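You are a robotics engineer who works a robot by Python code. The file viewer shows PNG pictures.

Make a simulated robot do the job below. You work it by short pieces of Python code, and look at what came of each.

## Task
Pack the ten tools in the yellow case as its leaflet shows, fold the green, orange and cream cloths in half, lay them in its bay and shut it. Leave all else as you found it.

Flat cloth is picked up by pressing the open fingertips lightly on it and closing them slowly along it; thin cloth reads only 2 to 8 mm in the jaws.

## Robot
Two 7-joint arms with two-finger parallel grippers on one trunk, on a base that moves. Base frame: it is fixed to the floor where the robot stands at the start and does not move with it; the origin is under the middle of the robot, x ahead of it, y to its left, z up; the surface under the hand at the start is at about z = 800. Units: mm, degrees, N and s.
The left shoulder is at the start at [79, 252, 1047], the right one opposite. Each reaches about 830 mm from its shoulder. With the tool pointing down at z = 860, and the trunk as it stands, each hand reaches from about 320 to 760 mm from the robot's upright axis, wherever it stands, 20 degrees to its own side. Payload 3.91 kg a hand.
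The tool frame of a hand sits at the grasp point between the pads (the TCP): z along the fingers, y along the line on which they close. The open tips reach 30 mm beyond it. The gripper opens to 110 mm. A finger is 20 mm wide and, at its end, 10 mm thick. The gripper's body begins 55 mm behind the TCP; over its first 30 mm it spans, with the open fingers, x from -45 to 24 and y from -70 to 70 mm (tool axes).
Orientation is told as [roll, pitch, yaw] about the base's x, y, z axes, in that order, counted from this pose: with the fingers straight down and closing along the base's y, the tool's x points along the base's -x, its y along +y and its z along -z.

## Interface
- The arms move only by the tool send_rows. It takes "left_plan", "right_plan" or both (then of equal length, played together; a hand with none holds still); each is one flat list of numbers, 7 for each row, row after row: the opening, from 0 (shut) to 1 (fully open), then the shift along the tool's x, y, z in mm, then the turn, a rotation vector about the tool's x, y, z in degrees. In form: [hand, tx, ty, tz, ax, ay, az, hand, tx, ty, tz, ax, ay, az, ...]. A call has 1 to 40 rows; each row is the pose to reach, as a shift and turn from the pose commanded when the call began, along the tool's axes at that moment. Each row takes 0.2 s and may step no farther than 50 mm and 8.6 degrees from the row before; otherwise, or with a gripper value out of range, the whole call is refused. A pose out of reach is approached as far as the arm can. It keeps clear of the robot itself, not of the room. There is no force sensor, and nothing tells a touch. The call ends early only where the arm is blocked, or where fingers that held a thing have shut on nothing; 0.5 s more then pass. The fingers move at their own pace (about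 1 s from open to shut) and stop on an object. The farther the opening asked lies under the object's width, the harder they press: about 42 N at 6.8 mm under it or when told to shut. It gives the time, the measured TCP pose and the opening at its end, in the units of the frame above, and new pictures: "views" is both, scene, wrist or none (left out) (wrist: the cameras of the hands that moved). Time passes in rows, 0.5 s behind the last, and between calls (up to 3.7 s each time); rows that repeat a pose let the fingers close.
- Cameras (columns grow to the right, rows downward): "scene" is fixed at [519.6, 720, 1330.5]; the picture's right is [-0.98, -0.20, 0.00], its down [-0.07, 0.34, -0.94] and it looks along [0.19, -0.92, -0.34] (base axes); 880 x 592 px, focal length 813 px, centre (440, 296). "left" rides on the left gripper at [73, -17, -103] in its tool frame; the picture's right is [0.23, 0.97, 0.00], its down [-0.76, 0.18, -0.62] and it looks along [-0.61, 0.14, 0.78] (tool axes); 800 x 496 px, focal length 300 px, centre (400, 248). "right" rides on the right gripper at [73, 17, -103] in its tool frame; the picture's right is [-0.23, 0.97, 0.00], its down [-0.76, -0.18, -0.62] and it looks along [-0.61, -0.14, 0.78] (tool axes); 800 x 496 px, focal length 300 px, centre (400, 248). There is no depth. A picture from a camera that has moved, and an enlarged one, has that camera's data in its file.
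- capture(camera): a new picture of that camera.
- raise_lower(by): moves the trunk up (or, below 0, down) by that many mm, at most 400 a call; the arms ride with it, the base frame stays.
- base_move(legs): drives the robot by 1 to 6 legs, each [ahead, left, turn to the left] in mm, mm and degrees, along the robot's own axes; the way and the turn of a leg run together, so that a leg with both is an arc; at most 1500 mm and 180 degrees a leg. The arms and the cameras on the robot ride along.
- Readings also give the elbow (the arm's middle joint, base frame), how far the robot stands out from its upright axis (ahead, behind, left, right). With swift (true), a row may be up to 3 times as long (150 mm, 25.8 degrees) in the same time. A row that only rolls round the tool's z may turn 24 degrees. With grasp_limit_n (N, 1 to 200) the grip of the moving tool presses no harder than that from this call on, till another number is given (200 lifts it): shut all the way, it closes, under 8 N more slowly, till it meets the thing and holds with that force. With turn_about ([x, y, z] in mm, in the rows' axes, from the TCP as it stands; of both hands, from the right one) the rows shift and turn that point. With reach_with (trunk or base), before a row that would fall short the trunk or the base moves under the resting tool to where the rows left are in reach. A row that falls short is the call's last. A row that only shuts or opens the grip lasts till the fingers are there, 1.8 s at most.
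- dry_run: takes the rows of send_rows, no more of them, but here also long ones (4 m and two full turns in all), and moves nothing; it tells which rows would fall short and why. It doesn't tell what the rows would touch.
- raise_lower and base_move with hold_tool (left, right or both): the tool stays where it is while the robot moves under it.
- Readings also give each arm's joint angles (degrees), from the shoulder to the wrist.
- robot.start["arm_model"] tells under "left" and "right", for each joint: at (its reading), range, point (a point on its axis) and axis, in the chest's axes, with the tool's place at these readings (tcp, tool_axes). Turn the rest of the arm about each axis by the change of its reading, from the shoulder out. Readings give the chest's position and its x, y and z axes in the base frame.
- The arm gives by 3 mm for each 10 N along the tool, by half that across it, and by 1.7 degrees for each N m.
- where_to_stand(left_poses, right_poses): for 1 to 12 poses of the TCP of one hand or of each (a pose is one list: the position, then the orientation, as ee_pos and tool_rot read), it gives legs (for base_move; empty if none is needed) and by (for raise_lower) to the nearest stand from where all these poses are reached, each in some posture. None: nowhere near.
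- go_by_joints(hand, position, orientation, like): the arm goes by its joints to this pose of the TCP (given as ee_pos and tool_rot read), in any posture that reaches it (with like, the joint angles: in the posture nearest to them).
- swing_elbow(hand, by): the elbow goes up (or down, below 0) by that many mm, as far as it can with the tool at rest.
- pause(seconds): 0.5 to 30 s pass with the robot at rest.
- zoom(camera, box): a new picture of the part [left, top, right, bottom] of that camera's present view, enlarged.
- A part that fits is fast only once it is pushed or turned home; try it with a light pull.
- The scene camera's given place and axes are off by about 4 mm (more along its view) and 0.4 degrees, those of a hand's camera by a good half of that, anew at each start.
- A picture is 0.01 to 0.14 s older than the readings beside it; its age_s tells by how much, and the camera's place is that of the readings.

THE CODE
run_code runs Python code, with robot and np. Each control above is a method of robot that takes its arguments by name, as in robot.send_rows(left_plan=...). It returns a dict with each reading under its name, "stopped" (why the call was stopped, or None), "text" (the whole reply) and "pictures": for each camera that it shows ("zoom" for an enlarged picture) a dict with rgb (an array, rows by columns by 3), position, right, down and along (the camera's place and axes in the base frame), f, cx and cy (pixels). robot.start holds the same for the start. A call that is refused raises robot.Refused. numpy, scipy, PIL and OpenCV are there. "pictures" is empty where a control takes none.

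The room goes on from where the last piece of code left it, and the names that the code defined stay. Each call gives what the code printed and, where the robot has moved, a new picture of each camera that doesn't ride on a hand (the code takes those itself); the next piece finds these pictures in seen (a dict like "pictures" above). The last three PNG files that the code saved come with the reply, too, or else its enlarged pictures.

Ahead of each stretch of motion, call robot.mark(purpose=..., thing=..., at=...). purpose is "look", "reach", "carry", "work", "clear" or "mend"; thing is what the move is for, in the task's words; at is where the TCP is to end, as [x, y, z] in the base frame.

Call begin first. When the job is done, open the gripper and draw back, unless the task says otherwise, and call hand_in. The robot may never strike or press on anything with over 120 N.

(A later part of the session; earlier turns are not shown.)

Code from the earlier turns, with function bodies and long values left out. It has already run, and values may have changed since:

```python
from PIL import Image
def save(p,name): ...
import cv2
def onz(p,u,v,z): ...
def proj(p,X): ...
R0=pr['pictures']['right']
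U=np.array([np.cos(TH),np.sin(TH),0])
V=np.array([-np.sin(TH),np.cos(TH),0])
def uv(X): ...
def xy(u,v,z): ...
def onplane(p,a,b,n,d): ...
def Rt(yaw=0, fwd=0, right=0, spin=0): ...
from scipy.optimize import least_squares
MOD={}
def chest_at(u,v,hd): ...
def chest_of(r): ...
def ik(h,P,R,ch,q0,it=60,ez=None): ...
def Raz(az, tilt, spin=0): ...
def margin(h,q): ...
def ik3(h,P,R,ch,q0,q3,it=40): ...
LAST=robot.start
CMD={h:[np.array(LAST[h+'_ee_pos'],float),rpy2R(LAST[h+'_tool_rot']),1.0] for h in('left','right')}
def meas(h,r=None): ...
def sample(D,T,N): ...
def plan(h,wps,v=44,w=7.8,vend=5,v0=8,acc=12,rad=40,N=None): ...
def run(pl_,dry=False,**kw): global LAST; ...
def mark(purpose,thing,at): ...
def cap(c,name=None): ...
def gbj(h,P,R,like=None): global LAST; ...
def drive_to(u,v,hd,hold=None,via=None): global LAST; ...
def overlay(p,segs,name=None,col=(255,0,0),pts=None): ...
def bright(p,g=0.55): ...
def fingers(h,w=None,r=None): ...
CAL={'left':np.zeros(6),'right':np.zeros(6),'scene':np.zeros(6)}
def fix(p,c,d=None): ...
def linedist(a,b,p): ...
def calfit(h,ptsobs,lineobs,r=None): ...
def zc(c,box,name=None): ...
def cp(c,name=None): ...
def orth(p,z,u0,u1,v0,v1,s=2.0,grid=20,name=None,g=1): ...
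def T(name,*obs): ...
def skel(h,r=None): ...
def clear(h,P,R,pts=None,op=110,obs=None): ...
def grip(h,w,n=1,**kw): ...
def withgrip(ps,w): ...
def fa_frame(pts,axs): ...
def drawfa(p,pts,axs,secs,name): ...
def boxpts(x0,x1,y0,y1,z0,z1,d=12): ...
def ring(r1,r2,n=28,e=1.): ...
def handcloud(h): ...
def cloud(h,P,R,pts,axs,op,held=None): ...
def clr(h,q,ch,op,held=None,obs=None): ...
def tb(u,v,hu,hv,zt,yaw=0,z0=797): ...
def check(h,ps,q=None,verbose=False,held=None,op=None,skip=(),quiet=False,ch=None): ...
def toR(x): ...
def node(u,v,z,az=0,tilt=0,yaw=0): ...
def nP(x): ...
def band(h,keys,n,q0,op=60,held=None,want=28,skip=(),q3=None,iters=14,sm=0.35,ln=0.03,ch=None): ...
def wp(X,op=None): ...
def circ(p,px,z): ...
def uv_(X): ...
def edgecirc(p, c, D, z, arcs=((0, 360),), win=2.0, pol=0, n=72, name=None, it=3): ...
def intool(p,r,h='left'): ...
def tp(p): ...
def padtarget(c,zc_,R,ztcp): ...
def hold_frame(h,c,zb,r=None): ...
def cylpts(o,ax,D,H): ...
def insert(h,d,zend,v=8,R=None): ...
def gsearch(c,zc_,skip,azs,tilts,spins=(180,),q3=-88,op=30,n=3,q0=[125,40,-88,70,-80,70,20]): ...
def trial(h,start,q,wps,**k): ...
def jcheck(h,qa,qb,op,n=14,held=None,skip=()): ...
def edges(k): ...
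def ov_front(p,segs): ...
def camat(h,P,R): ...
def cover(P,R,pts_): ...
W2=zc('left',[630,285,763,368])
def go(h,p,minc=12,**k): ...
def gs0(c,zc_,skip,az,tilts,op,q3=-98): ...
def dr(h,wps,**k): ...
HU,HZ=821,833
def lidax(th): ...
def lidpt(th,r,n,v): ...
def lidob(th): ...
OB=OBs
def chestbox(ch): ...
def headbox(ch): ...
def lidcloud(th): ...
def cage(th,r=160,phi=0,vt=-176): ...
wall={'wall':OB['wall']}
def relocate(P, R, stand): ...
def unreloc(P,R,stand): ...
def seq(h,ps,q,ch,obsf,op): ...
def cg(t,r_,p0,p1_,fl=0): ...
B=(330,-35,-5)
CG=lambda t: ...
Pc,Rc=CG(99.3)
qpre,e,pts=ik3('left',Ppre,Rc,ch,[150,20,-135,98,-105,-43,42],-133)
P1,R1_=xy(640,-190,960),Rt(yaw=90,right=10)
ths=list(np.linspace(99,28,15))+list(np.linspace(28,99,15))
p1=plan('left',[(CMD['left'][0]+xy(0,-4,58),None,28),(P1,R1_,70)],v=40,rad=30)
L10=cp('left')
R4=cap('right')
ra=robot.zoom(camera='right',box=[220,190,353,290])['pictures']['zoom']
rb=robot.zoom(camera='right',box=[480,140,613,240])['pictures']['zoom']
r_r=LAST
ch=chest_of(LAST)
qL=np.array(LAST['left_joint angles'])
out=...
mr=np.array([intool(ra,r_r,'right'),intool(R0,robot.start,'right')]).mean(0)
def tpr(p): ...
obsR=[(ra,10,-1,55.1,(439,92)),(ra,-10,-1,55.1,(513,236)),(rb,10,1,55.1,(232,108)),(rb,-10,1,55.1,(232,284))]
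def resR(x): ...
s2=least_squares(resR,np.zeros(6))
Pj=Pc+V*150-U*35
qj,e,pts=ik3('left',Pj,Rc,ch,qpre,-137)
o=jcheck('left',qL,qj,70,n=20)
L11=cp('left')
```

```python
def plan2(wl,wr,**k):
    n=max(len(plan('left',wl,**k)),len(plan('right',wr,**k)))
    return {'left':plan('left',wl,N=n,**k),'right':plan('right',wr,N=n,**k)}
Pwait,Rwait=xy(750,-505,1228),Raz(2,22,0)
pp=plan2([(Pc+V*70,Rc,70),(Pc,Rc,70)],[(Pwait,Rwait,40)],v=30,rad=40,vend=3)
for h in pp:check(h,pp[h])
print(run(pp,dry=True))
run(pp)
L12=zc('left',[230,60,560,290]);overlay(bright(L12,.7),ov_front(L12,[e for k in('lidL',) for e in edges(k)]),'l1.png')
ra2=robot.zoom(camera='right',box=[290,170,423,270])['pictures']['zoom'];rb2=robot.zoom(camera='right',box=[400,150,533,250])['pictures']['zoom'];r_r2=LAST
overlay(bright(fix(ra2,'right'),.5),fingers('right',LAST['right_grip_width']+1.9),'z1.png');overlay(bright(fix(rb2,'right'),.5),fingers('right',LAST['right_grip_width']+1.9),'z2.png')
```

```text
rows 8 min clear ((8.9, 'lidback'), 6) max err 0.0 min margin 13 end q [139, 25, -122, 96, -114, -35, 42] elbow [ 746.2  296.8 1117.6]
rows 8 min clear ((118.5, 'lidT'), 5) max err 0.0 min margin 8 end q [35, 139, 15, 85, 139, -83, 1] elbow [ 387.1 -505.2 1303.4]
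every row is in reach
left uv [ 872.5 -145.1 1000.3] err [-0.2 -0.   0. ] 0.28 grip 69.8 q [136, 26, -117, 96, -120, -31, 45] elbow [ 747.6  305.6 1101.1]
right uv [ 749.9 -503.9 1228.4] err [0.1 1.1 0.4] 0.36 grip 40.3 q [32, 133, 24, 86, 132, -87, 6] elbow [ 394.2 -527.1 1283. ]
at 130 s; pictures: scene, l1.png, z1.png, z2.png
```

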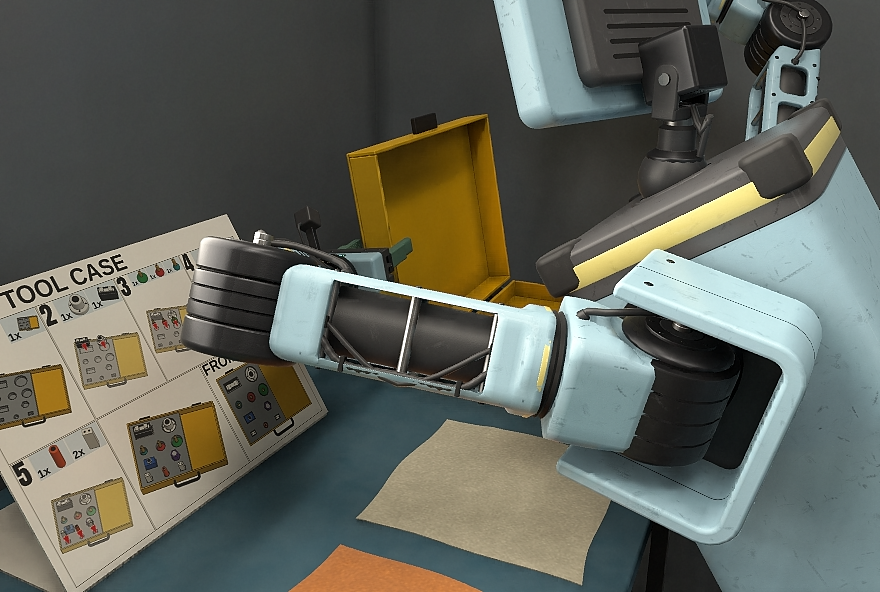

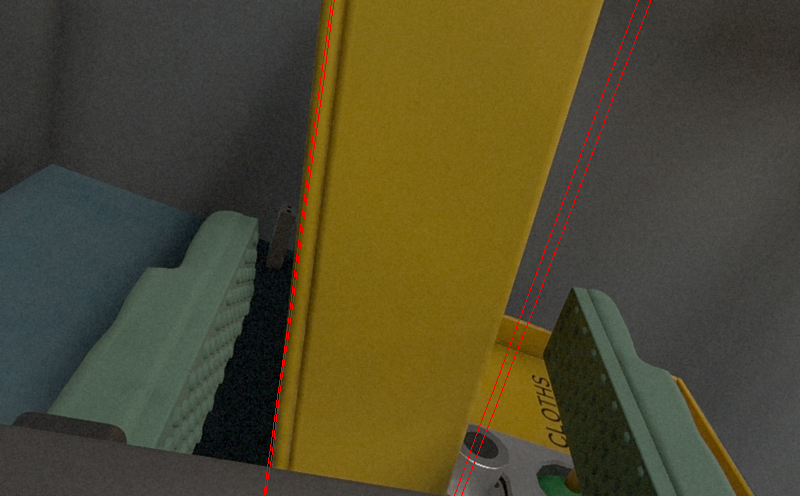

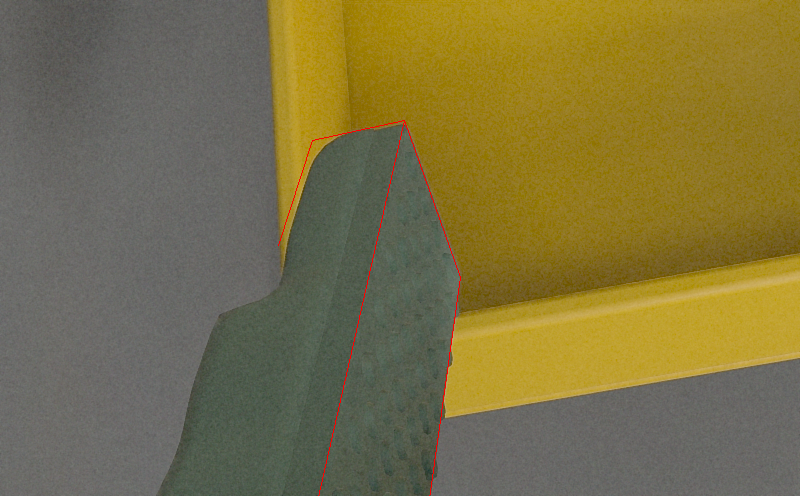

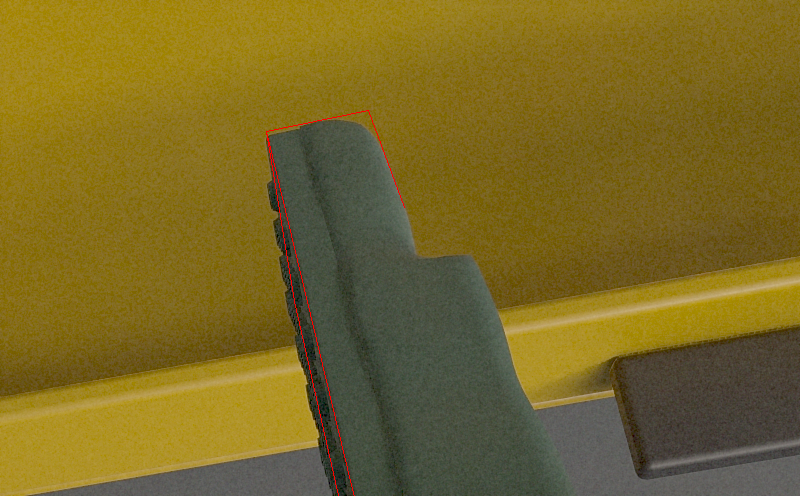

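```python
def yedges(p,rows,c0,c1):
    im=cv2.GaussianBlur(p['rgb'].astype(float),(0,0),0.8);y=(im[...,0]+im[...,1])/2-im[...,2];o=[]
    for r in rows:
        s=y[r,c0:c1];t=np.median(s[s>s.max()*.6])*.4;i=np.where(s>t)[0];a,b=i[0],i[-1]
        o.append((r+.5,c0+a+.5-(s[a]-t)/(s[a]-s[a-1]),c0+b+.5+(s[b]-t)/(s[b]-s[b+1])))
    return np.array(o)
E1=yedges(L11,range(5,140,10),310,430);E2=yedges(L12,range(5,200,12),290,640)
def resL(x):
    o=[]
    for p,E in((L11,E1),(L12,E2)):
        for k,n_ in((1,x[1]),(2,x[2])):
            a,b=proj(p,lidpt(x[3],150,n_,x[0])),proj(p,lidpt(x[3],260,n_,x[0]))
            o+=[linedist(a,b,np.array([e[k],e[0]]))*300/p['f'] for e in E]
    return np.array(o)
s3=least_squares(resL,[-158,48,0,99.3]);print(s3.x.round(1),np.abs(s3.fun).max().round(2))
P,R=meas('left');er,en=lidax(s3.x[3]);print('tcp n',(P-xy(HU,0,HZ))@en,'tip v',(P+R[:,2]*30)@V)
```

```text
[-174.7   46.7   -2.8  100.6] 0.54
tcp n 19.88198795093457 tip v -175.0933975529919
at 130 s; pictures: none, as the robot has not moved
```

```python
SF=zc('scene',[330,190,460,300]);I=overlay(bright(SF,.7),fingers('left')+edges('lidL'),'z1.png')
q=dict(L11);q['rgb']=L11['rgb'];I=overlay(bright(L11,.7),ov_front(L11,edges('lidL')+edges('rimL')+edges('rimB')),pts=[xy(682.2,-205,854.5),xy(681.8,-285.3,854.5),xy(681.5,-365.5,854.5),xy(765.3,-346,847)])
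I.crop((280,140,520,300)).resize((1200,800),Image.BICUBIC).save('a.png')
overlay(bright(L12,.7),fingers('left',71.7),'b.png')
```

```text
at 130 s; pictures: z1.png, a.png, b.png
```

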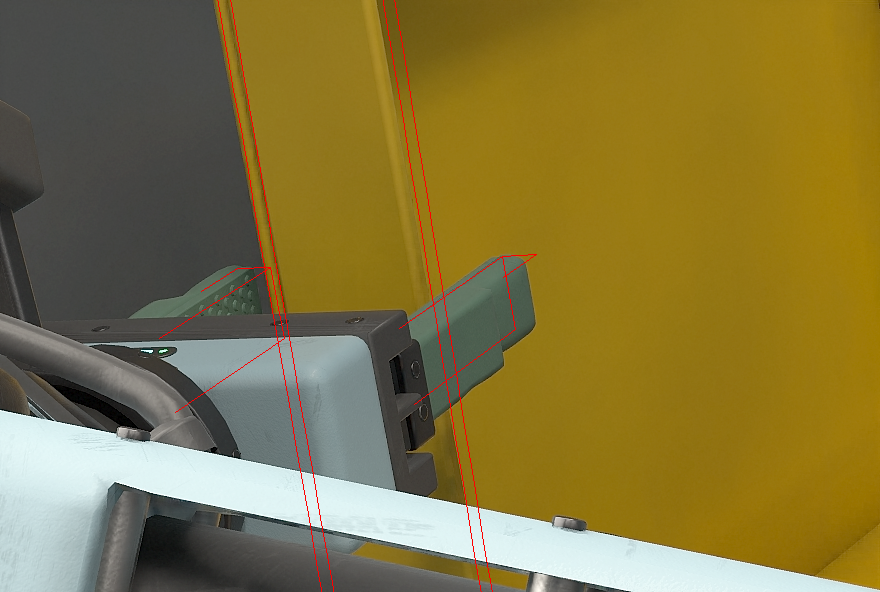

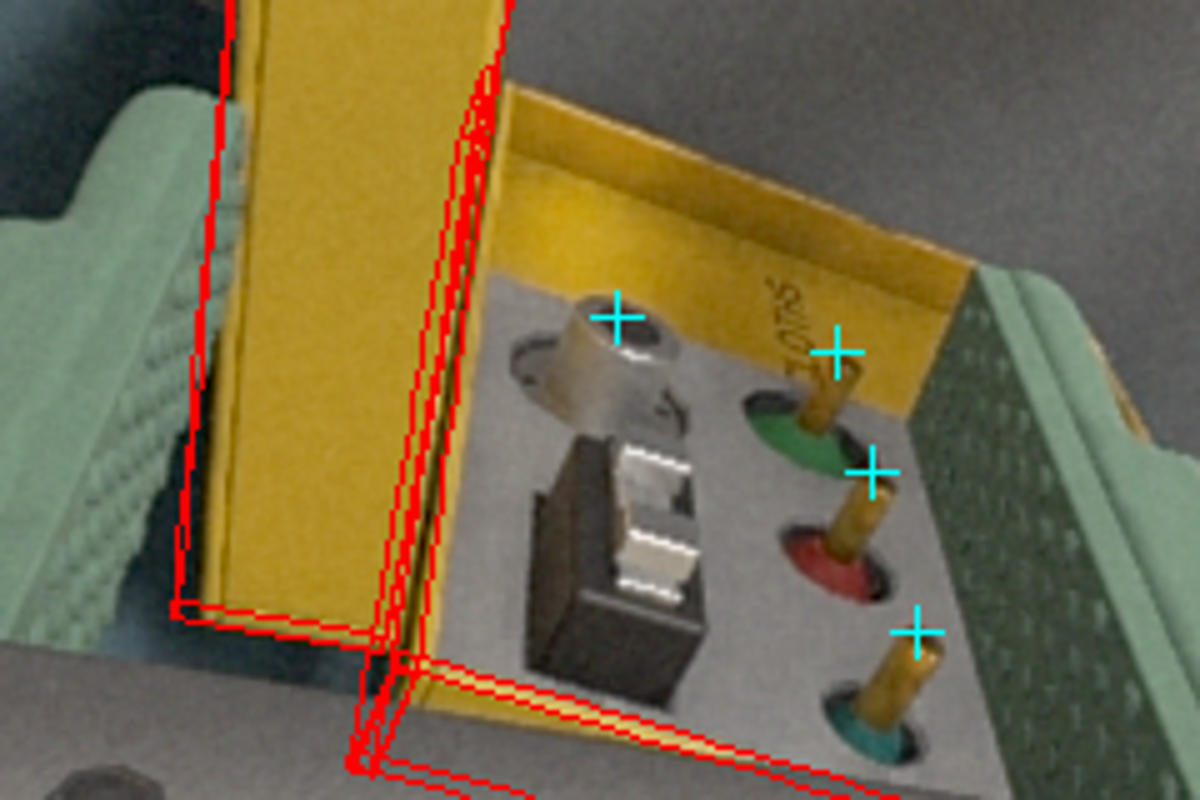

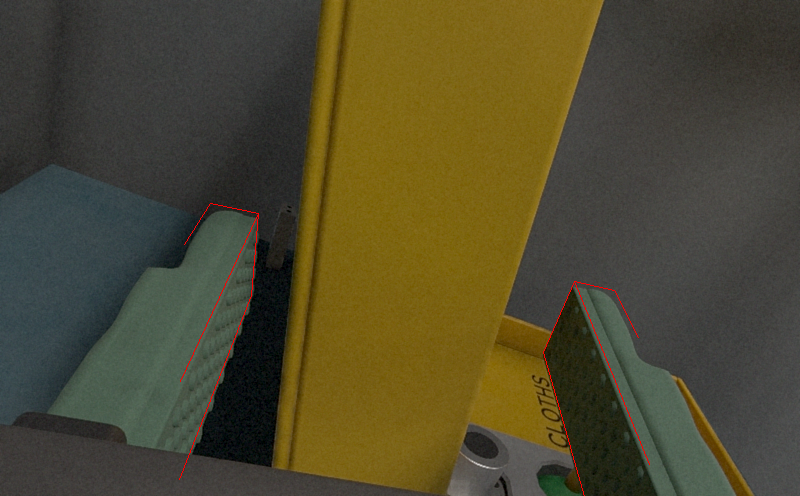

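```python
for nm,q in{'lid rim corner':(385,642),'lid back corner':(203,612),'case corner':(415,660)}.items():print(nm,uv(onplane(L11,q[0]/5+280,q[1]/5+140,V,-159)))
def resL2(x):return resL([-160,x[0],x[1],x[2]])[2*len(E1):]
s3=least_squares(resL2,[46,2,99.3]);print(s3.x.round(1),np.abs(s3.fun).max().round(2))
er,en=lidax(s3.x[2]);print('tcp n',(P-xy(HU,0,HZ))@en)
for nm,q in{'back':(0,45)}.items():pass
print([uv(lidpt(s3.x[2],175,n_,-160)) for n_ in s3.x[:2]],uv(P))
W3=zc('left',[300,130,400,200]);save(bright(W3,.4),'z1.png')
```

```text
lid rim corner [ 823.5 -159.   836.6]
lid back corner [ 865.  -159.   829.7]
case corner [ 815.3 -159.   833.9]
[ 45.2   1.  100.7] 0.19
tcp n 19.685712348487634
[array([ 897.7, -160. ,  996.6]), array([ 854.3, -160. , 1004.8])] [ 872.5 -145.1 1000.3]
at 130 s; pictures: z1.png
```

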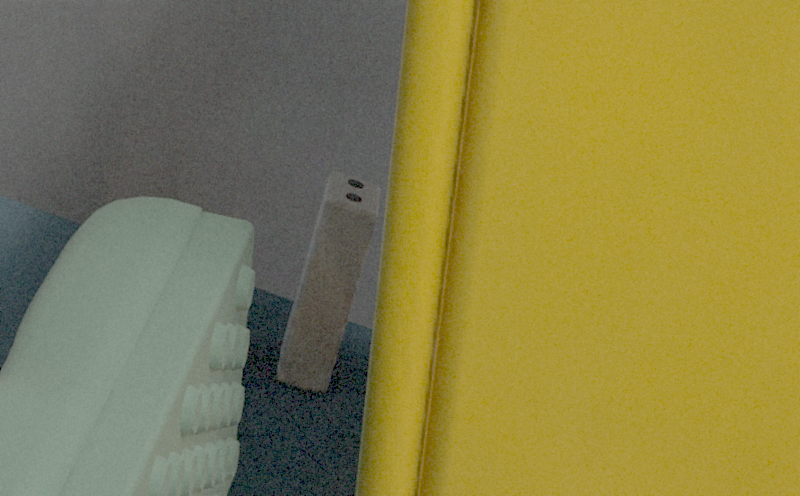

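```python
HU,HZ=820.3,832.3
def CG(t,vt=-179):
    r_=175;phi=-17+14*(t-28)/72;er,en=lidax(t);a=np.radians(phi);z=-V*np.cos(a)-er*np.sin(a);x=er*np.cos(a)-V*np.sin(a)
    return lidpt(t,r_,23.4,vt)-z*30,np.array([x,np.cross(z,x),z]).T
def ease(a,b,n,e0=True,e1=True):
    t=np.linspace(0,1,n+1)[1:]
    s=(1-np.cos(np.pi*t))/2 if e0 and e1 else (1-np.cos(np.pi*t/2) if e0 else (np.sin(np.pi*t/2) if e1 else t));s=0.75*s+0.25*t
    return a+(b-a)*s
print(uv(CG(100.4)[0]),uv(CMD['left'][0]))
full=[(*CG(t),50/110) for t in ease(100.4,28,18)]
obsS=lambda i:{k:OB[k] for k in('leaflet','rimL','black','table')}
q,out=seq('left',full,np.array(LAST['left_joint angles']),chest_of(LAST),obsS,50);print(min(o[0] for o in out),[o[2] for o in out[::4]],out[-1])
print(run({'left':[(*CG(100.4),50/110)]+full},dry=True))
mark('work','the lid',CG(28)[0])
p1=[(*CG(100.4,-177),60/110),(*CG(100.4),50/110),(*CG(100.4),50/110)]+[(*CG(t),50/110) for t in ease(100.4,62,10)]
run({'left':p1})
L13=zc('left',[200,0,600,290]);overlay(bright(L13,.7),fingers('left'),'l1.png')
```

```text
[ 874.6 -149.   998.7] [ 872.7 -145.  1000.3]
(48.6, 'leaflet') [[135, 26, -116, 96, -119, -30, 44], [129, 30, -108, 104, -118, -24, 24], [118, 33, -99, 114, -121, -19, -4], [111, 33, -97, 118, -131, -19, -23], [109, 32, -100, 119, -139, -20, -32]] ((49.9, 'table'), np.float64(0.0), [109, 32, -101, 119, -140, -20, -33])
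every row is in reach
left uv [ 760.7 -149.5  992.8] err [-0.6  0.2 -0.2] 0.31 grip 49.7 q [118, 33, -99, 115, -121, -19, -6] elbow [ 738.3  339.4 1014. ]
at 133 s; pictures: scene, l1.png
```

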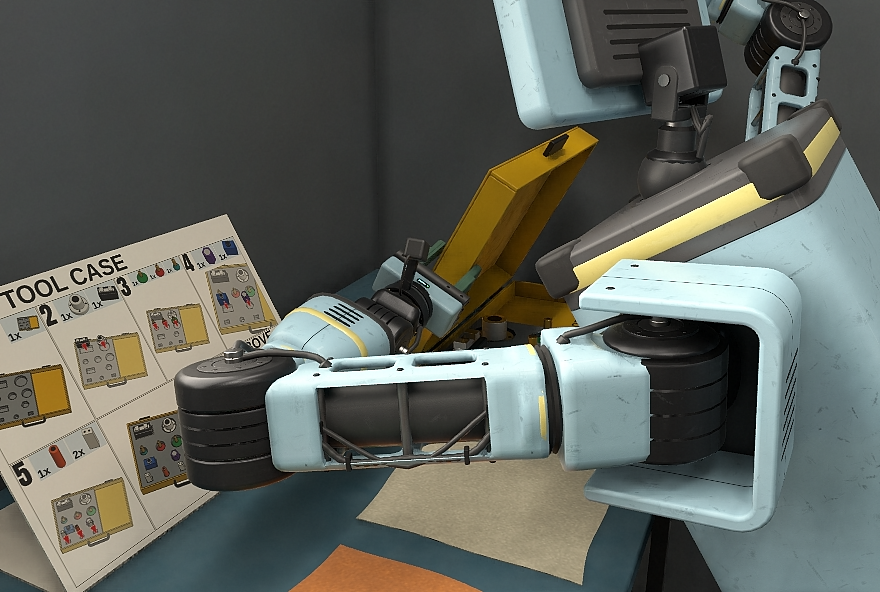

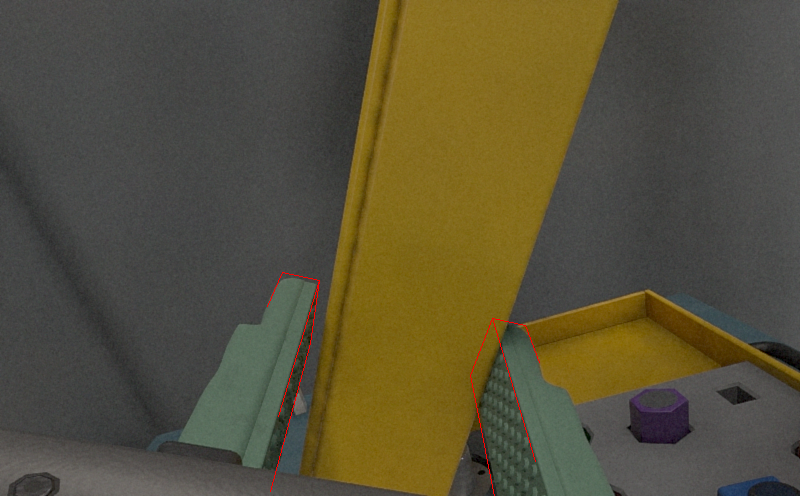

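```python
Xw=T('white2',(W3,355,191),(W2,405,352));print(uv(onz(W3,355,191,850)),uv(onz(W2,405,352,850)))
print([uv(onz(W2,*q,850)) for q in[(392,346),(418,358)]],[uv(onz(W3,*q,850)) for q in[(354,198),(356,184)]])
c2=np.array([929,-581.]);R2w=Raz(5,10,0);P2w=padtarget(c2,836,R2w,853)
ths=list(ease(62,28,8));pr2=plan('right',[(xy(870,-560,1120),Raz(4,16,0),38),(P2w+xy(0,0,120),R2w,38),(P2w+[0,0,50],R2w,38)],v=42,rad=60)
n=len(pr2);ths+=[28]*(n-len(ths));pl2=[(*CG(t),50/110) for t in ths]
q,out=seq('right',pr2+[(P2w,R2w,0)],np.array(LAST['right_joint angles']),chest_of(LAST),lambda i:dict(lidob(ths[min(i,n-1)]),**wall),40);print([o[0] for o in out],out[-1])
q,out=seq('left',pl2,np.array(LAST['left_joint angles']),chest_of(LAST),obsS,50);print(min(o[0] for o in out),out[-1])
print(run({'left':pl2,'right':pr2},dry=True))
```

```text
white2 [ 921.4 -623.5  833.7] [2.3, 2.3]
[ 919.2 -587.5  850. ] [ 929.3 -583.7  850. ]
[array([ 928.8, -579. ,  850. ]), array([ 929.8, -588.5,  850. ])] [array([ 918.8, -582.7,  850. ]), array([ 919.7, -592.5,  850. ])]
[(81.6, 'lidback'), (105.1, 'lidback'), (128.0, 'lidback'), (105.4, 'lidT'), (80.8, 'tab'), (63.1, 'tab'), (54.2, 'tab'), (49.3, 'tab'), (45.7, 'tab'), (44.0, 'tab'), (43.1, 'tab'), (42.7, 'tab'), (27.7, 'lidback')] ((27.7, 'lidback'), np.float64(0.0), [-30, 138, 28, 59, 135, -58, -14])
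(49.9, 'table') ((49.9, 'table'), np.float64(0.0), [109, 32, -101, 119, -140, -20, -33])
every row is in reach
at 133 s; pictures: scene
```

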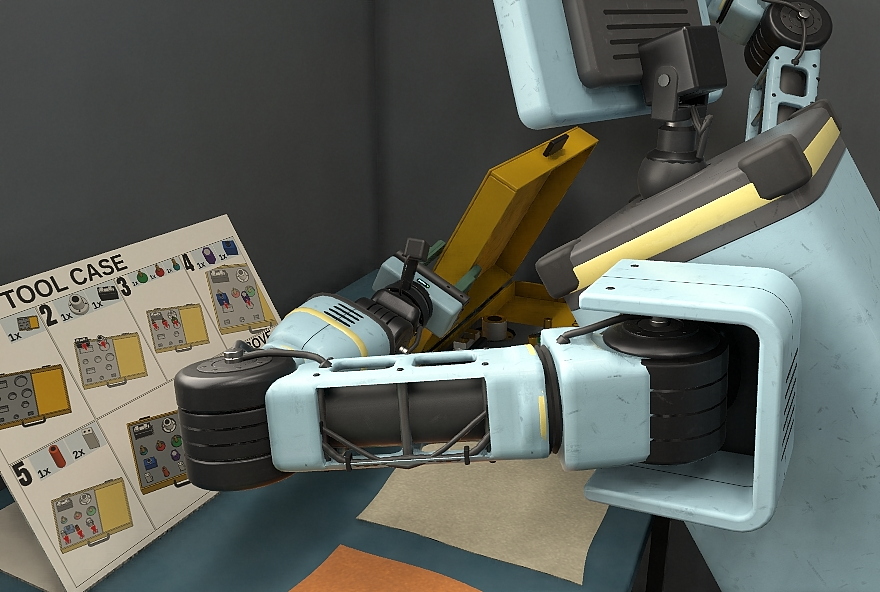

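```python
c2=np.array([926,-584.]);P2w=padtarget(c2,836,R2w,853)
for q3 in (25,40,55):
    q,e,pts=ik3('right',P2w+[0,0,50],R2w,chest_of(LAST),[-30,138,28,59,135,-58,-14],q3);print(q3,clr('right',q,chest_of(LAST),40,obs=dict(lidob(28),**wall)),uv(pts[3]))
pr2=plan('right',[(xy(870,-560,1120),Raz(4,16,0),38),(P2w+xy(0,0,120),R2w,38),(P2w+[0,0,50],R2w,38)],v=42,rad=60,N=n)
mark('reach','the second white tool',P2w)
run({'left':pl2,'right':pr2})
print(clr('right',np.array(LAST['right_joint angles']),chest_of(LAST),40,obs=dict(lidob(28),**wall)))
G3=zc('right',[290,30,510,250]);save(bright(G3,.7),'z1.png');R5=cp('right');save(bright(R5,.7),'r1.png')
orth(G3,850,900,950,-610,-560,10,grid=5,name='a.png',g=.6)
```

```text
25 (43.1, 'tab') [ 598.7 -518.7 1165. ]
40 (42.4, 'tab') [ 590.1 -536.7 1142.1]
55 (26.4, 'lidback') [ 585.2 -548.6 1118.4]
left uv [ 683.  -150.3  930.2] err [-1.5  0.4 -0.8] 0.24 grip 49.7 q [109, 32, -101, 119, -140, -20, -33] elbow [731.2 333.8 968. ]
right uv [ 923.  -584.2  903.1] err [-0.   0.1  0.1] 0.2 grip 37.4 q [-27, 136, 35, 59, 128, -65, -12] elbow [ 591.6 -531.7 1150.2]
(43.3, 'tab')
at 136 s; pictures: scene, z1.png, r1.png, a.png
```

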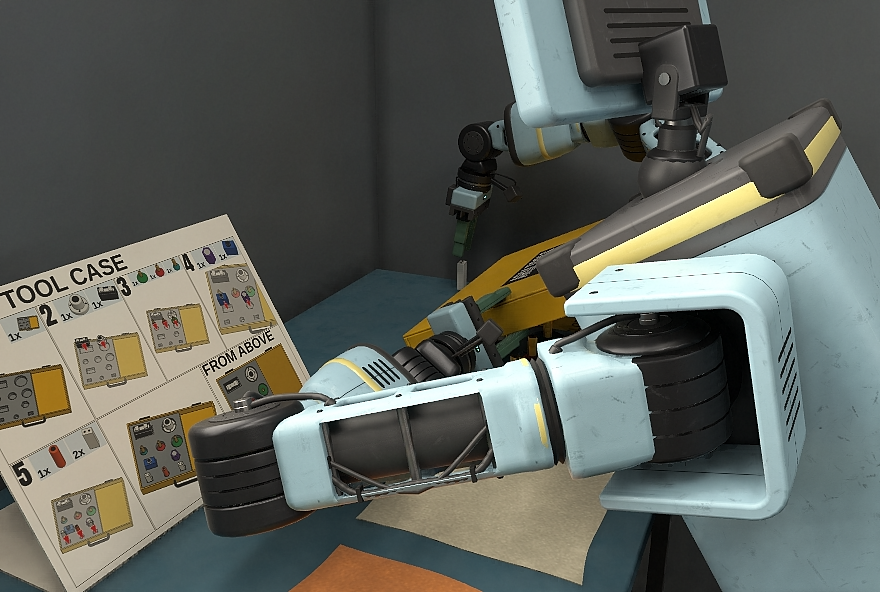

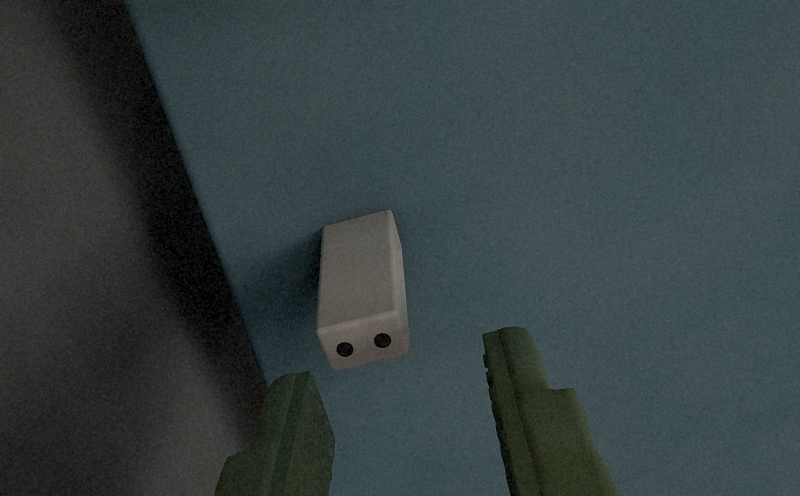

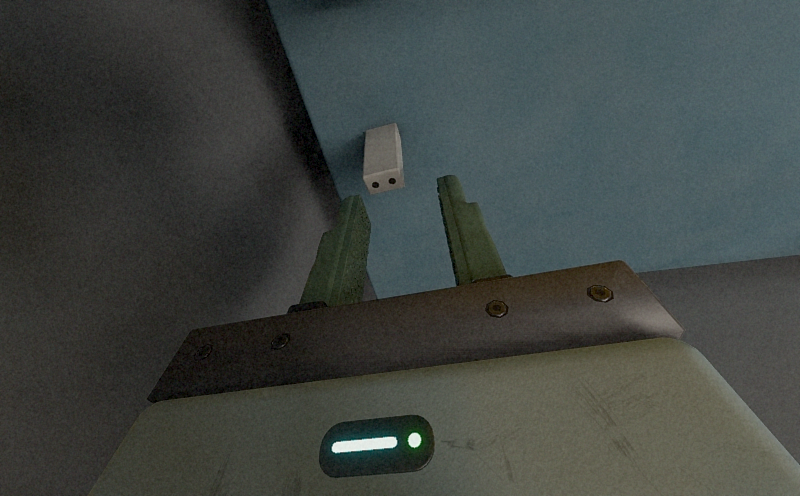

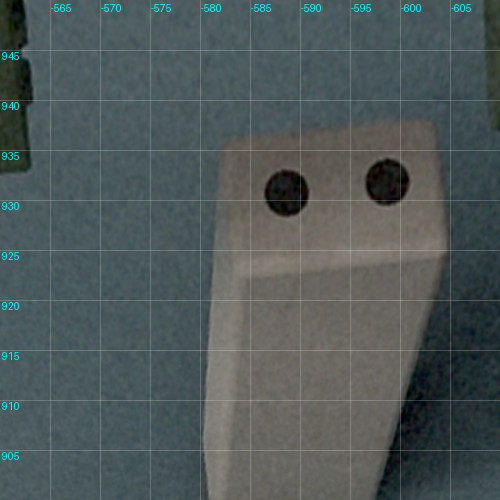

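```python
for z in (847,850,853):print(z,uv(onz(G3,364,345,z)),'near top',uv(onz(G3,355,322,z-.7)),'foot',uv(onz(G3,356.5,217.5,z-54)))
R2w=Raz(6.5,10,0);P2w=padtarget((931.2,-593.7),837,R2w,853)
p1=plan('right',[(P2w+[0,0,36],R2w,38),(P2w,R2w,38)],v=15,vend=3,v0=5,rad=8)
q,out=seq('right',p1,np.array(LAST['right_joint angles']),chest_of(LAST),lambda i:dict(lidob(28),**wall),38);print([o[0] for o in out],out[-1])
run({'right':withgrip(p1+[p1[-1]],0)},grasp_limit_n=15)
G4=zc('right',[300,80,520,290]);save(bright(G4,.7),'z1.png');rG=LAST
orth(G4,850,900,950,-615,-565,10,grid=5,name='a.png',g=.6)
```

```text
847 [ 933.4 -593.9  847. ] near top [ 926.5 -595.   846.3] foot [ 925.3 -594.4  793. ]
850 [ 931.2 -593.6  850. ] near top [ 924.5 -594.6  849.3] foot [ 923.8 -594.1  796. ]
853 [ 929.1 -593.2  853. ] near top [ 922.4 -594.2  852.3] foot [ 922.4 -593.9  799. ]
[(42.3, 'tab'), (38.2, 'lidback'), (34.0, 'lidback'), (29.9, 'lidback'), (27.4, 'lidback')] ((27.4, 'lidback'), np.float64(0.0), [-35, 136, 37, 55, 129, -62, -16])
right uv [ 928.7 -594.   852.8] err [ 0.2 -0.1 -0.2] 0.2 grip 21.6 q [-35, 136, 37, 54, 129, -62, -16] elbow [ 605.9 -530.7 1119.7]
at 139 s; pictures: scene, z1.png, a.png
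```

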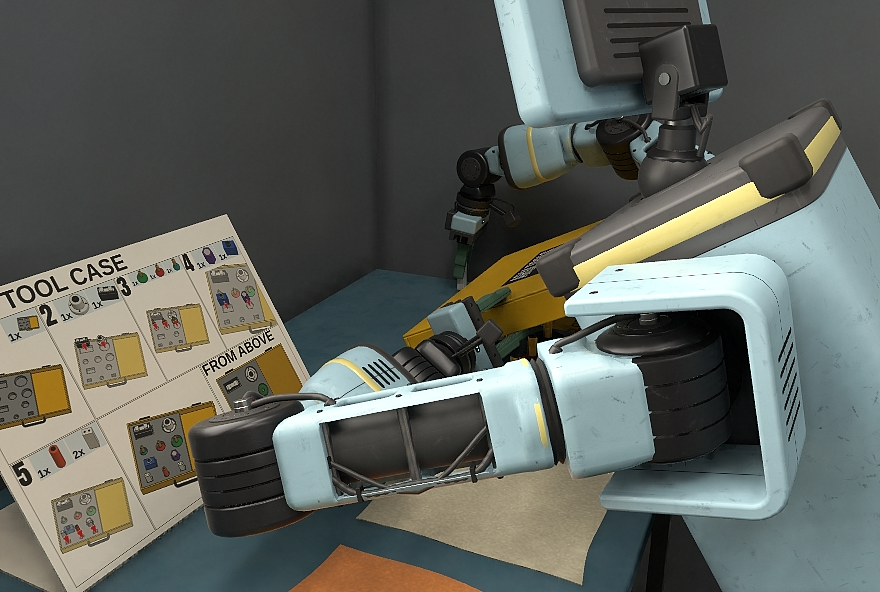

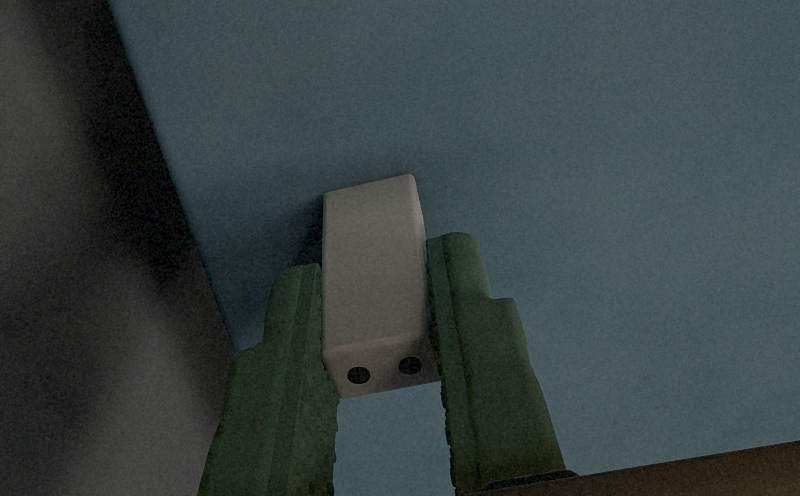

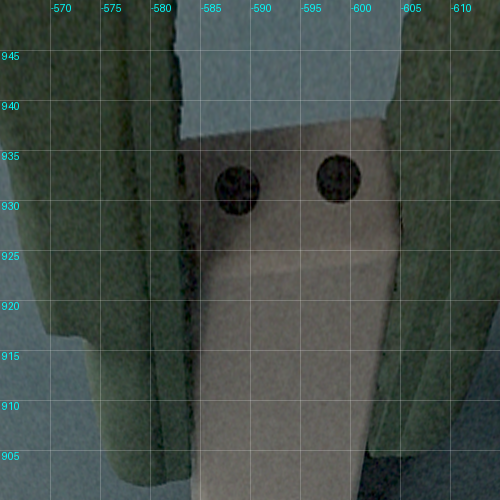

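```python
oW,aW=hold_frame('right',(930.9,-593.8),796.6,rG);heldW=cylpts(oW,aW,24,20);print(oW)
pr2=plan('right',[(P2w+[0,0,110],R2w),(xy(870,-565,1140),Raz(4,14,0)),(xy(745,-505,1240),Raz(0,14,0))],v=44,rad=60)
ths=[28]*8+list(ease(28,100.2,18));n=len(ths);print(len(pr2));pr2=pr2+[pr2[-1]]*(n-len(pr2));pl2=[(*CG(t),50/110) for t in ths]
q=np.array(LAST['right_joint angles']);o=[]
for i,(P,R,_) in enumerate(pr2):
    q,e,pts=ik('right',P,R,chest_of(LAST),q);o.append(clr('right',q,chest_of(LAST),22,heldW,dict(lidob(ths[i]),**wall))[0])
print(o,q.round())
q,out=seq('left',pl2,np.array(LAST['left_joint angles']),chest_of(LAST),obsS,50);print(min(o[0] for o in out),out[-1])
t=run({'left':pl2,'right':pr2},dry=True);print(t)
assert min(o)>25 and 'every row' in t
mark('carry','the second white tool',pr2[-1][0])
run({'left':pl2[:8],'right':pr2[:8]}) if False else None
run({'left':pl2,'right':pr2})
L13=zc('left',[200,0,600,290]);overlay(bright(L13,.7),fingers('left'),'l1.png')
```

```text
[ 7.53367945 -0.0290808  55.73858464]
14
[31.5, 39.0, 42.6, 44.8, 47.7, 50.9, 53.2, 53.2, 55.4, 59.8, 67.9, 80.6, 96.6, 115.9, 100.3, 72.6, 50.5, 42.7, 43.6, 45.2, 52.9, 69.5, 87.0, 102.2, 113.8, 121.3] [  23.  133.   35.   78.  129. -100.    9.]
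(45.6, 'leaflet') ((45.6, 'leaflet'), np.float64(0.0), [136, 25, -118, 95, -118, -32, 45])
every row is in reach
left uv [ 874.1 -148.8  999. ] err [0.1 0.2 0.1] 0.12 grip 49.3 q [136, 26, -117, 95, -119, -31, 46] elbow [ 749.   300.5 1100.8]
right uv [ 745.2 -504.6 1240. ] err [0.3 0.3 0. ] 0.34 grip 21.6 q [23, 133, 35, 78, 129, -101, 9] elbow [ 428.  -527.  1279.1]
at 144 s; pictures: scene, l1.png
```

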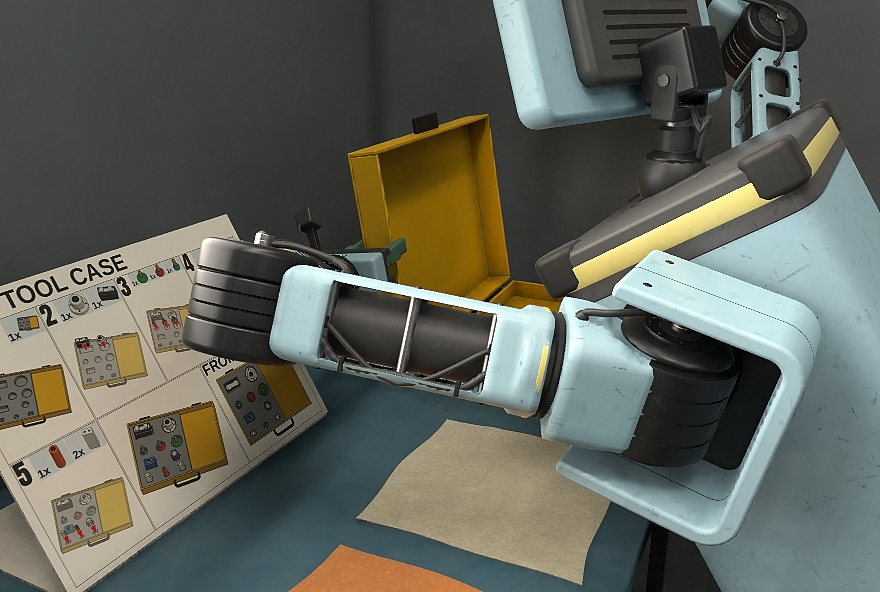

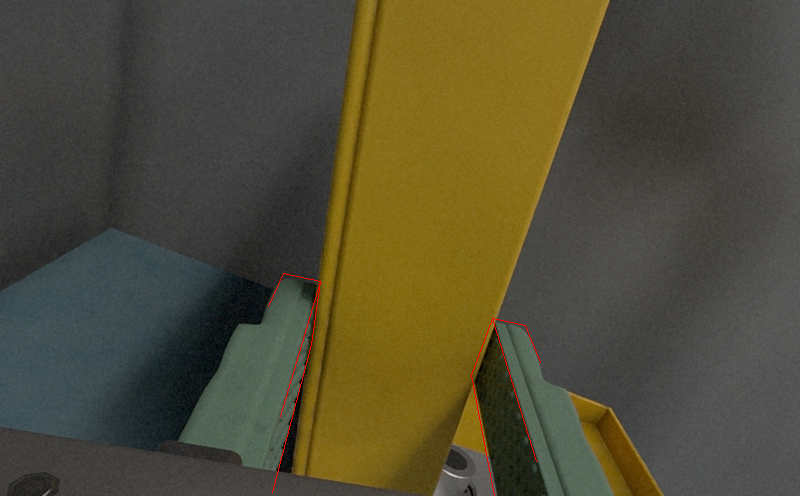

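```python
ps=cp('scene');pl=cp('left');pr=cp('right')
```

```text
at 144 s; pictures: none, as the robot has not moved
```

```python
save(ps,'s.png');save(pl,'l.png');save(pr,'r.png')
```

```text
at 144 s; pictures: s.png, l.png, r.png
```

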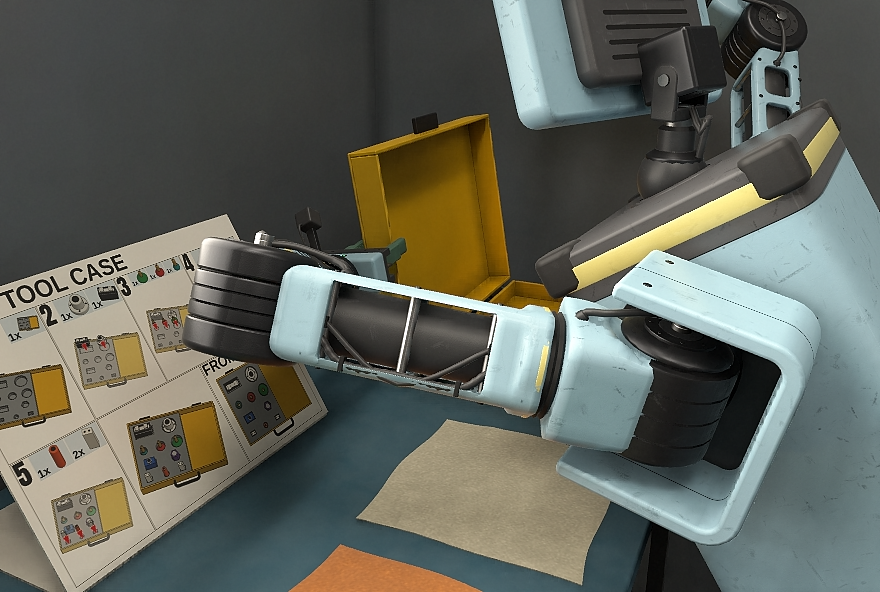

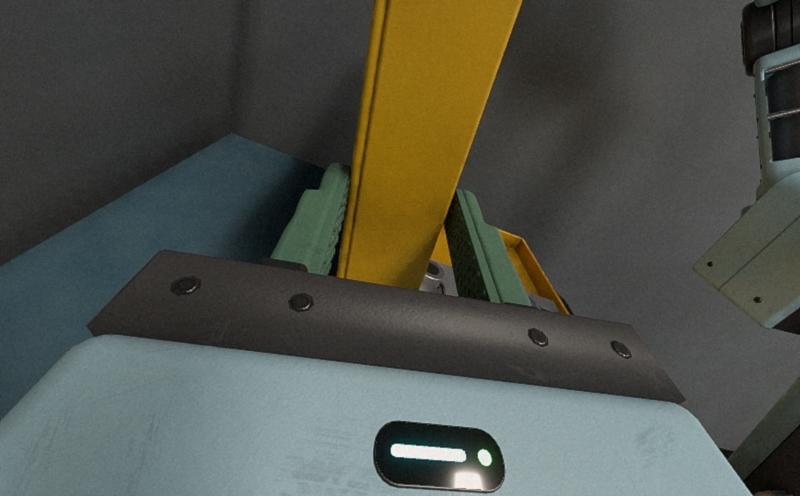

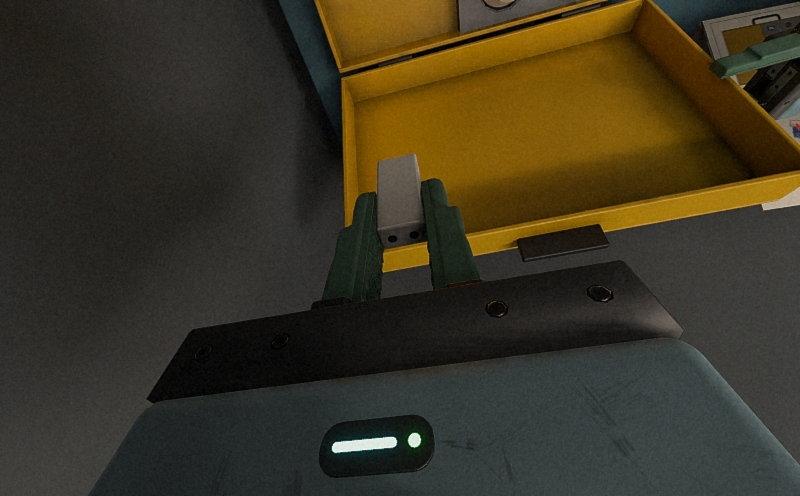

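```python
print(MOD['left']['rng'].tolist());print(MOD['right']['rng'].tolist())
chC=chest_at(170,37,0)
qR=np.array(LAST['right_joint angles']);qL=np.array(LAST['left_joint angles'])
PR,RR_=relocate(*CMD['right'][:2],(170,37,0));print('right rides to',uv(PR))
p=trial('right',[PR,RR_,0.1],qR,[(xy(547,-364,1000),Raz(0,10,0)),(xy(540,-364,860),Raz(0,10,0))])
q=check('right',p,q=qR,ch=chC,verbose=True,held=heldW,op=22)
p2=trial('right',[p[-1][0],p[-1][1],0.3],q,[(xy(540,-364,960),Raz(0,10,0)),(xy(600,-100,950),Rt(80)),(xy(617,-63,830),Rt(90))])
q2=check('right',p2,q=q,ch=chC,verbose=True,op=40)
```

```text
[[-66.0, 170.0], [-23.0, 147.0], [-147.0, 147.0], [2.0, 144.0], [-164.0, 164.0], [-115.0, 115.0], [-172.0, 172.0]]
[[-66.0, 170.0], [-23.0, 147.0], [-147.0, 147.0], [2.0, 144.0], [-164.0, 164.0], [-115.0, 115.0], [-172.0, 172.0]]
right rides to [ 628.3 -394.1 1240.9]
0 [ 624.  -392.5 1228.2] (206.8, 'table') 0.0 [ 25 132  34  81 128 -99  11] [ 308.6 -452.7 1274.4]
1 [ 616.1 -389.6 1205. ] (203.4, 'wall') 0.0 [ 27 129  33  88 127 -98  14] [ 299.6 -464.6 1263.5]
2 [ 604.7 -385.4 1171. ] (187.8, 'wall') 0.0 [ 29 125  31  96 125 -95  19] [ 289.  -480.2 1246.5]
3 [ 591.2 -380.4 1130.9] (171.4, 'wall') 0.0 [ 32 120  28 105 122 -93  24] [ 279.4 -496.6 1224.4]
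4 [ 577.6 -375.3 1090.7] (156.7, 'wall') 0.0 [ 35 115  24 113 118 -91  29] [ 272.7 -511.3 1199.7]
5 [ 564.  -370.3 1050.5] (143.5, 'wall') 0.0 [ 38 110  20 120 114 -91  34] [ 268.6 -524.5 1171.4]
6 [ 551.8 -365.9 1009.8] (108.9, 'orange') 0.0 [ 40 104  15 127 108 -91  38] [ 267.5 -536.3 1136.9]
7 [ 545.5 -364.   967.7] (73.0, 'hex') 0.0 [ 44  96   8 131 100 -93  42] [ 271.9 -545.8 1088.4]
8 [ 543.3 -364.   925.7] (41.0, 'rimF') 0.0 [  35   84   16  134   91 -100   43] [ 279.4 -546.7 1019.8]
9 [ 541.6 -364.   892.5] (15.5, 'rimF') 0.0 [  31   77   16  135   84 -101   41] [ 276.2 -541.3  980.3]
10 [ 540.5 -364.   870.6] (13.8, 'rimF') 0.0 [  28   74   16  136   79 -101   40] [ 270.8 -537.4  961.8]
11 [ 540. -364.  860.] (7.8, 'table') 0.0 [  26   73   16  136   77 -101   40] [ 267.6 -535.5  954.4]
rows 12 min clear ((7.8, 'table'), 11) max err 0.0 min margin 8 end q [26, 73, 16, 136, 77, -101, 40] elbow [ 267.6 -535.5  954.4]
0 [ 540.  -364.   873.2] (20.9, 'rimF') 0.0 [  28   74   16  136   80 -101   40] [ 271.1 -537.6  962.6]
1 [ 540.  -364.   897.4] (38.7, 'rimF') 0.0 [  32   77   17  135   84 -102   42] [ 276.7 -541.3  980.4]
2 [ 540.3 -362.8  932.5] (55.0, 'orange') 0.0 [  37   83   15  134   92 -101   43] [ 281.  -546.3 1017.6]
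3 [ 545.1 -341.5  956.8] (65.2, 'orange') 0.0 [ 36 103  11 133 103 -84  38] [ 275.5 -538.  1128.7]
4 [ 550.7 -317.   958.2] (63.5, 'orange') 0.0 [ 27 110  18 133 107 -77  33] [ 291.8 -523.9 1167.3]
5 [ 556.3 -292.5  957.3] (62.7, 'orange') 0.0 [ 20 116  23 133 109 -73  29] [ 312.  -508.7 1193.6]
6 [ 561.8 -268.   956.4] (63.6, 'orange') 0.0 [ 15 121  28 133 112 -69  24] [ 333.6 -492.3 1213.5]
7 [ 567.4 -243.5  955.4] (63.4, 'white1') 0.0 [ 10 126  32 132 114 -67  19] [ 355.7 -474.7 1228.6]
8 [ 573.  -219.   954.5] (61.9, 'white1') 0.0 [  6 131  36 130 116 -65  14] [ 377.5 -456.2 1239.8]
9 [ 578.5 -194.5  953.6] (61.6, 'white1') 0.0 [  2 135  40 129 118 -64   9] [ 398.8 -436.8 1247.6]
10 [ 584.1 -170.   952.7] (66.3, 'white1') 0.0 [ -2 139  44 127 119 -64   4] [ 419.1 -416.8 1252.6]
11 [ 589.6 -145.5  951.7] (77.0, 'blue') 0.0 [ -5 143  47 124 121 -64  -1] [ 438.4 -396.1 1255. ]
12 [ 595.4 -121.   948.4] (88.5, 'rimL') 0.0 [-10 146  53 121 120 -66  -5] [ 461.9 -381.2 1244.5]
13 [602.4 -96.  929. ] (81.1, 'rimL') 1.5 [-24 146  65 119 112 -73  -6] [ 500.1 -378.5 1196.2]
14 [608.4 -81.7 890.8] (65.3, 'table') 4.7 [-36 146  73 117 103 -77  -5] [ 526.3 -377.3 1140.9]
15 [612.7 -72.3 860.1] (34.6, 'table') 9.7 [-47 146  79 116  95 -81  -5] [ 538.5 -376.7 1093.2]
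16 [615.6 -66.  839.9] (14.1, 'table') 15.4 [-54 146  84 115  90 -85  -6] [ 542.1 -376.3 1058.6]
17 [617. -63. 830.] (3.9, 'table') 19.0 [-58 146  87 114  87 -87  -7] [ 542.3 -376.2 1039. ]
rows 18 min clear ((3.9, 'table'), 17) max err 19.0 min margin 1 end q [-58, 146, 87, 114, 87, -87, -7] elbow [ 542.3 -376.2 1039. ]
at 144 s; pictures: none, as the robot has not moved
```

```python
rs=np.random.RandomState(0)
def sols(h,P,R,ch,q3s=range(-140,141,20),n=10,op=40,obs=None):
    out=[]
    for q3 in q3s:
        found=[]
        for k in range(n):
            rg=MOD[h]['rng'];q0=rs.uniform(rg[:,0],rg[:,1])
            q,e,pts=ik3(h,P,R,ch,q0,q3,it=50)
            if e<0.5 and not any(np.abs(q-f).max()<3 for f in found):
                found.append(q);out.append((q,pts[3]))
    return out
def prs(h,P,R,ch,**k):
    for q,el in sols(h,P,R,ch,**k):
        print(q.round().astype(int).tolist(),'m',margin(h,q),'el',uv(el).round().tolist(),clr(h,q,ch,40,None,{k:v for k,v in OB.items() if k!='table'}))
print('R cloth');prs('right',xy(617,-63,830),Rt(90),chC)
print('L cloth');prs('left',xy(617,137,830),Rt(90),chC)
chD=chest_at(290,-160,-40)
print('R bay');prs('right',xy(565,-490,880),Rt(0),chD)
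print('L bay');prs('left',xy(765,-490,880),Rt(0),chD)
```

```text
R cloth
[161, 12, -140, 114, -61, 44, 162] m 7 el [524.0, -268.0, 1231.0] (70.6, 'white1')
[161, 12, -140, 114, 119, -44, -18] m 7 el [524.0, -268.0, 1231.0] (70.6, 'white1')
[145, 25, -120, 114, 101, -64, -9] m 25 el [545.0, -334.0, 1149.0] (70.6, 'white1')
[128, 31, -100, 114, 90, -81, -7] m 30 el [550.0, -361.0, 1066.0] (70.7, 'white1')
[110, 31, -80, 114, 81, -97, -8] m 18 el [544.0, -361.0, 985.0] (67.1, 'orange')
L cloth
[161, 12, -140, 114, -61, 44, -18] m 7 el [524.0, 342.0, 1231.0] (212.0, 'rimL')
[145, 25, -120, 114, -79, 64, -9] m 25 el [545.0, 408.0, 1149.0] (212.0, 'rimL')
[145, 25, -120, 114, 101, -64, 171] m 1 el [545.0, 408.0, 1149.0] (212.0, 'rimL')
[128, 31, -100, 114, -90, 81, -7] m 30 el [550.0, 435.0, 1066.0] (212.0, 'rimL')
[110, 31, -80, 114, -99, 97, -8] m 18 el [544.0, 435.0, 985.0] (212.0, 'rimL')
R bay
[154, 21, -120, 117, -70, 63, -137] m 16 el [342.0, -659.0, 1200.0] (9.0, 'wall')
[154, 21, -120, 117, 110, -63, 43] m 16 el [342.0, -659.0, 1200.0] (9.1, 'wall')
[136, 27, -100, 117, -81, 81, -132] m 27 el [339.0, -696.0, 1112.0] (-27.9, 'wall')
[136, 27, -100, 117, 99, -81, 48] m 27 el [339.0, -696.0, 1112.0] (-27.9, 'wall')
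[118, 27, -80, 117, 89, -99, 49] m 16 el [343.0, -700.0, 1023.0] (-31.7, 'wall')
L bay
[156, 1, -140, 78, -40, 59, -93] m 7 el [730.0, -216.0, 1208.0] (43.0, 'rimB')
[156, 1, -140, 78, 140, -59, 87] m 7 el [730.0, -216.0, 1208.0] (43.0, 'rimB')
[145, 10, -120, 78, -62, 71, -83] m 25 el [776.0, -194.0, 1156.0] (25.2, 'lidT')
[145, 10, -120, 78, 118, -71, 97] m 25 el [776.0, -194.0, 1156.0] (25.2, 'lidT')
[132, 15, -100, 78, -80, 84, -78] m 31 el [799.0, -184.0, 1094.0] (-3.9, 'lidL')
[119, 15, -80, 78, 84, -98, 102] m 17 el [802.0, -186.0, 1030.0] (-14.6, 'lidL')
[119, 15, -80, 78, -96, 98, -78] m 17 el [802.0, -186.0, 1030.0] (-14.6, 'lidL')
[107, 10, -60, 78, 67, -112, 99] m 3 el [782.0, -199.0, 968.0] (-0.4, 'lidL')
[107, 10, -60, 78, -113, 112, -81] m 3 el [782.0, -199.0, 968.0] (-0.4, 'lidL')
at 144 s; pictures: none, as the robot has not moved
```

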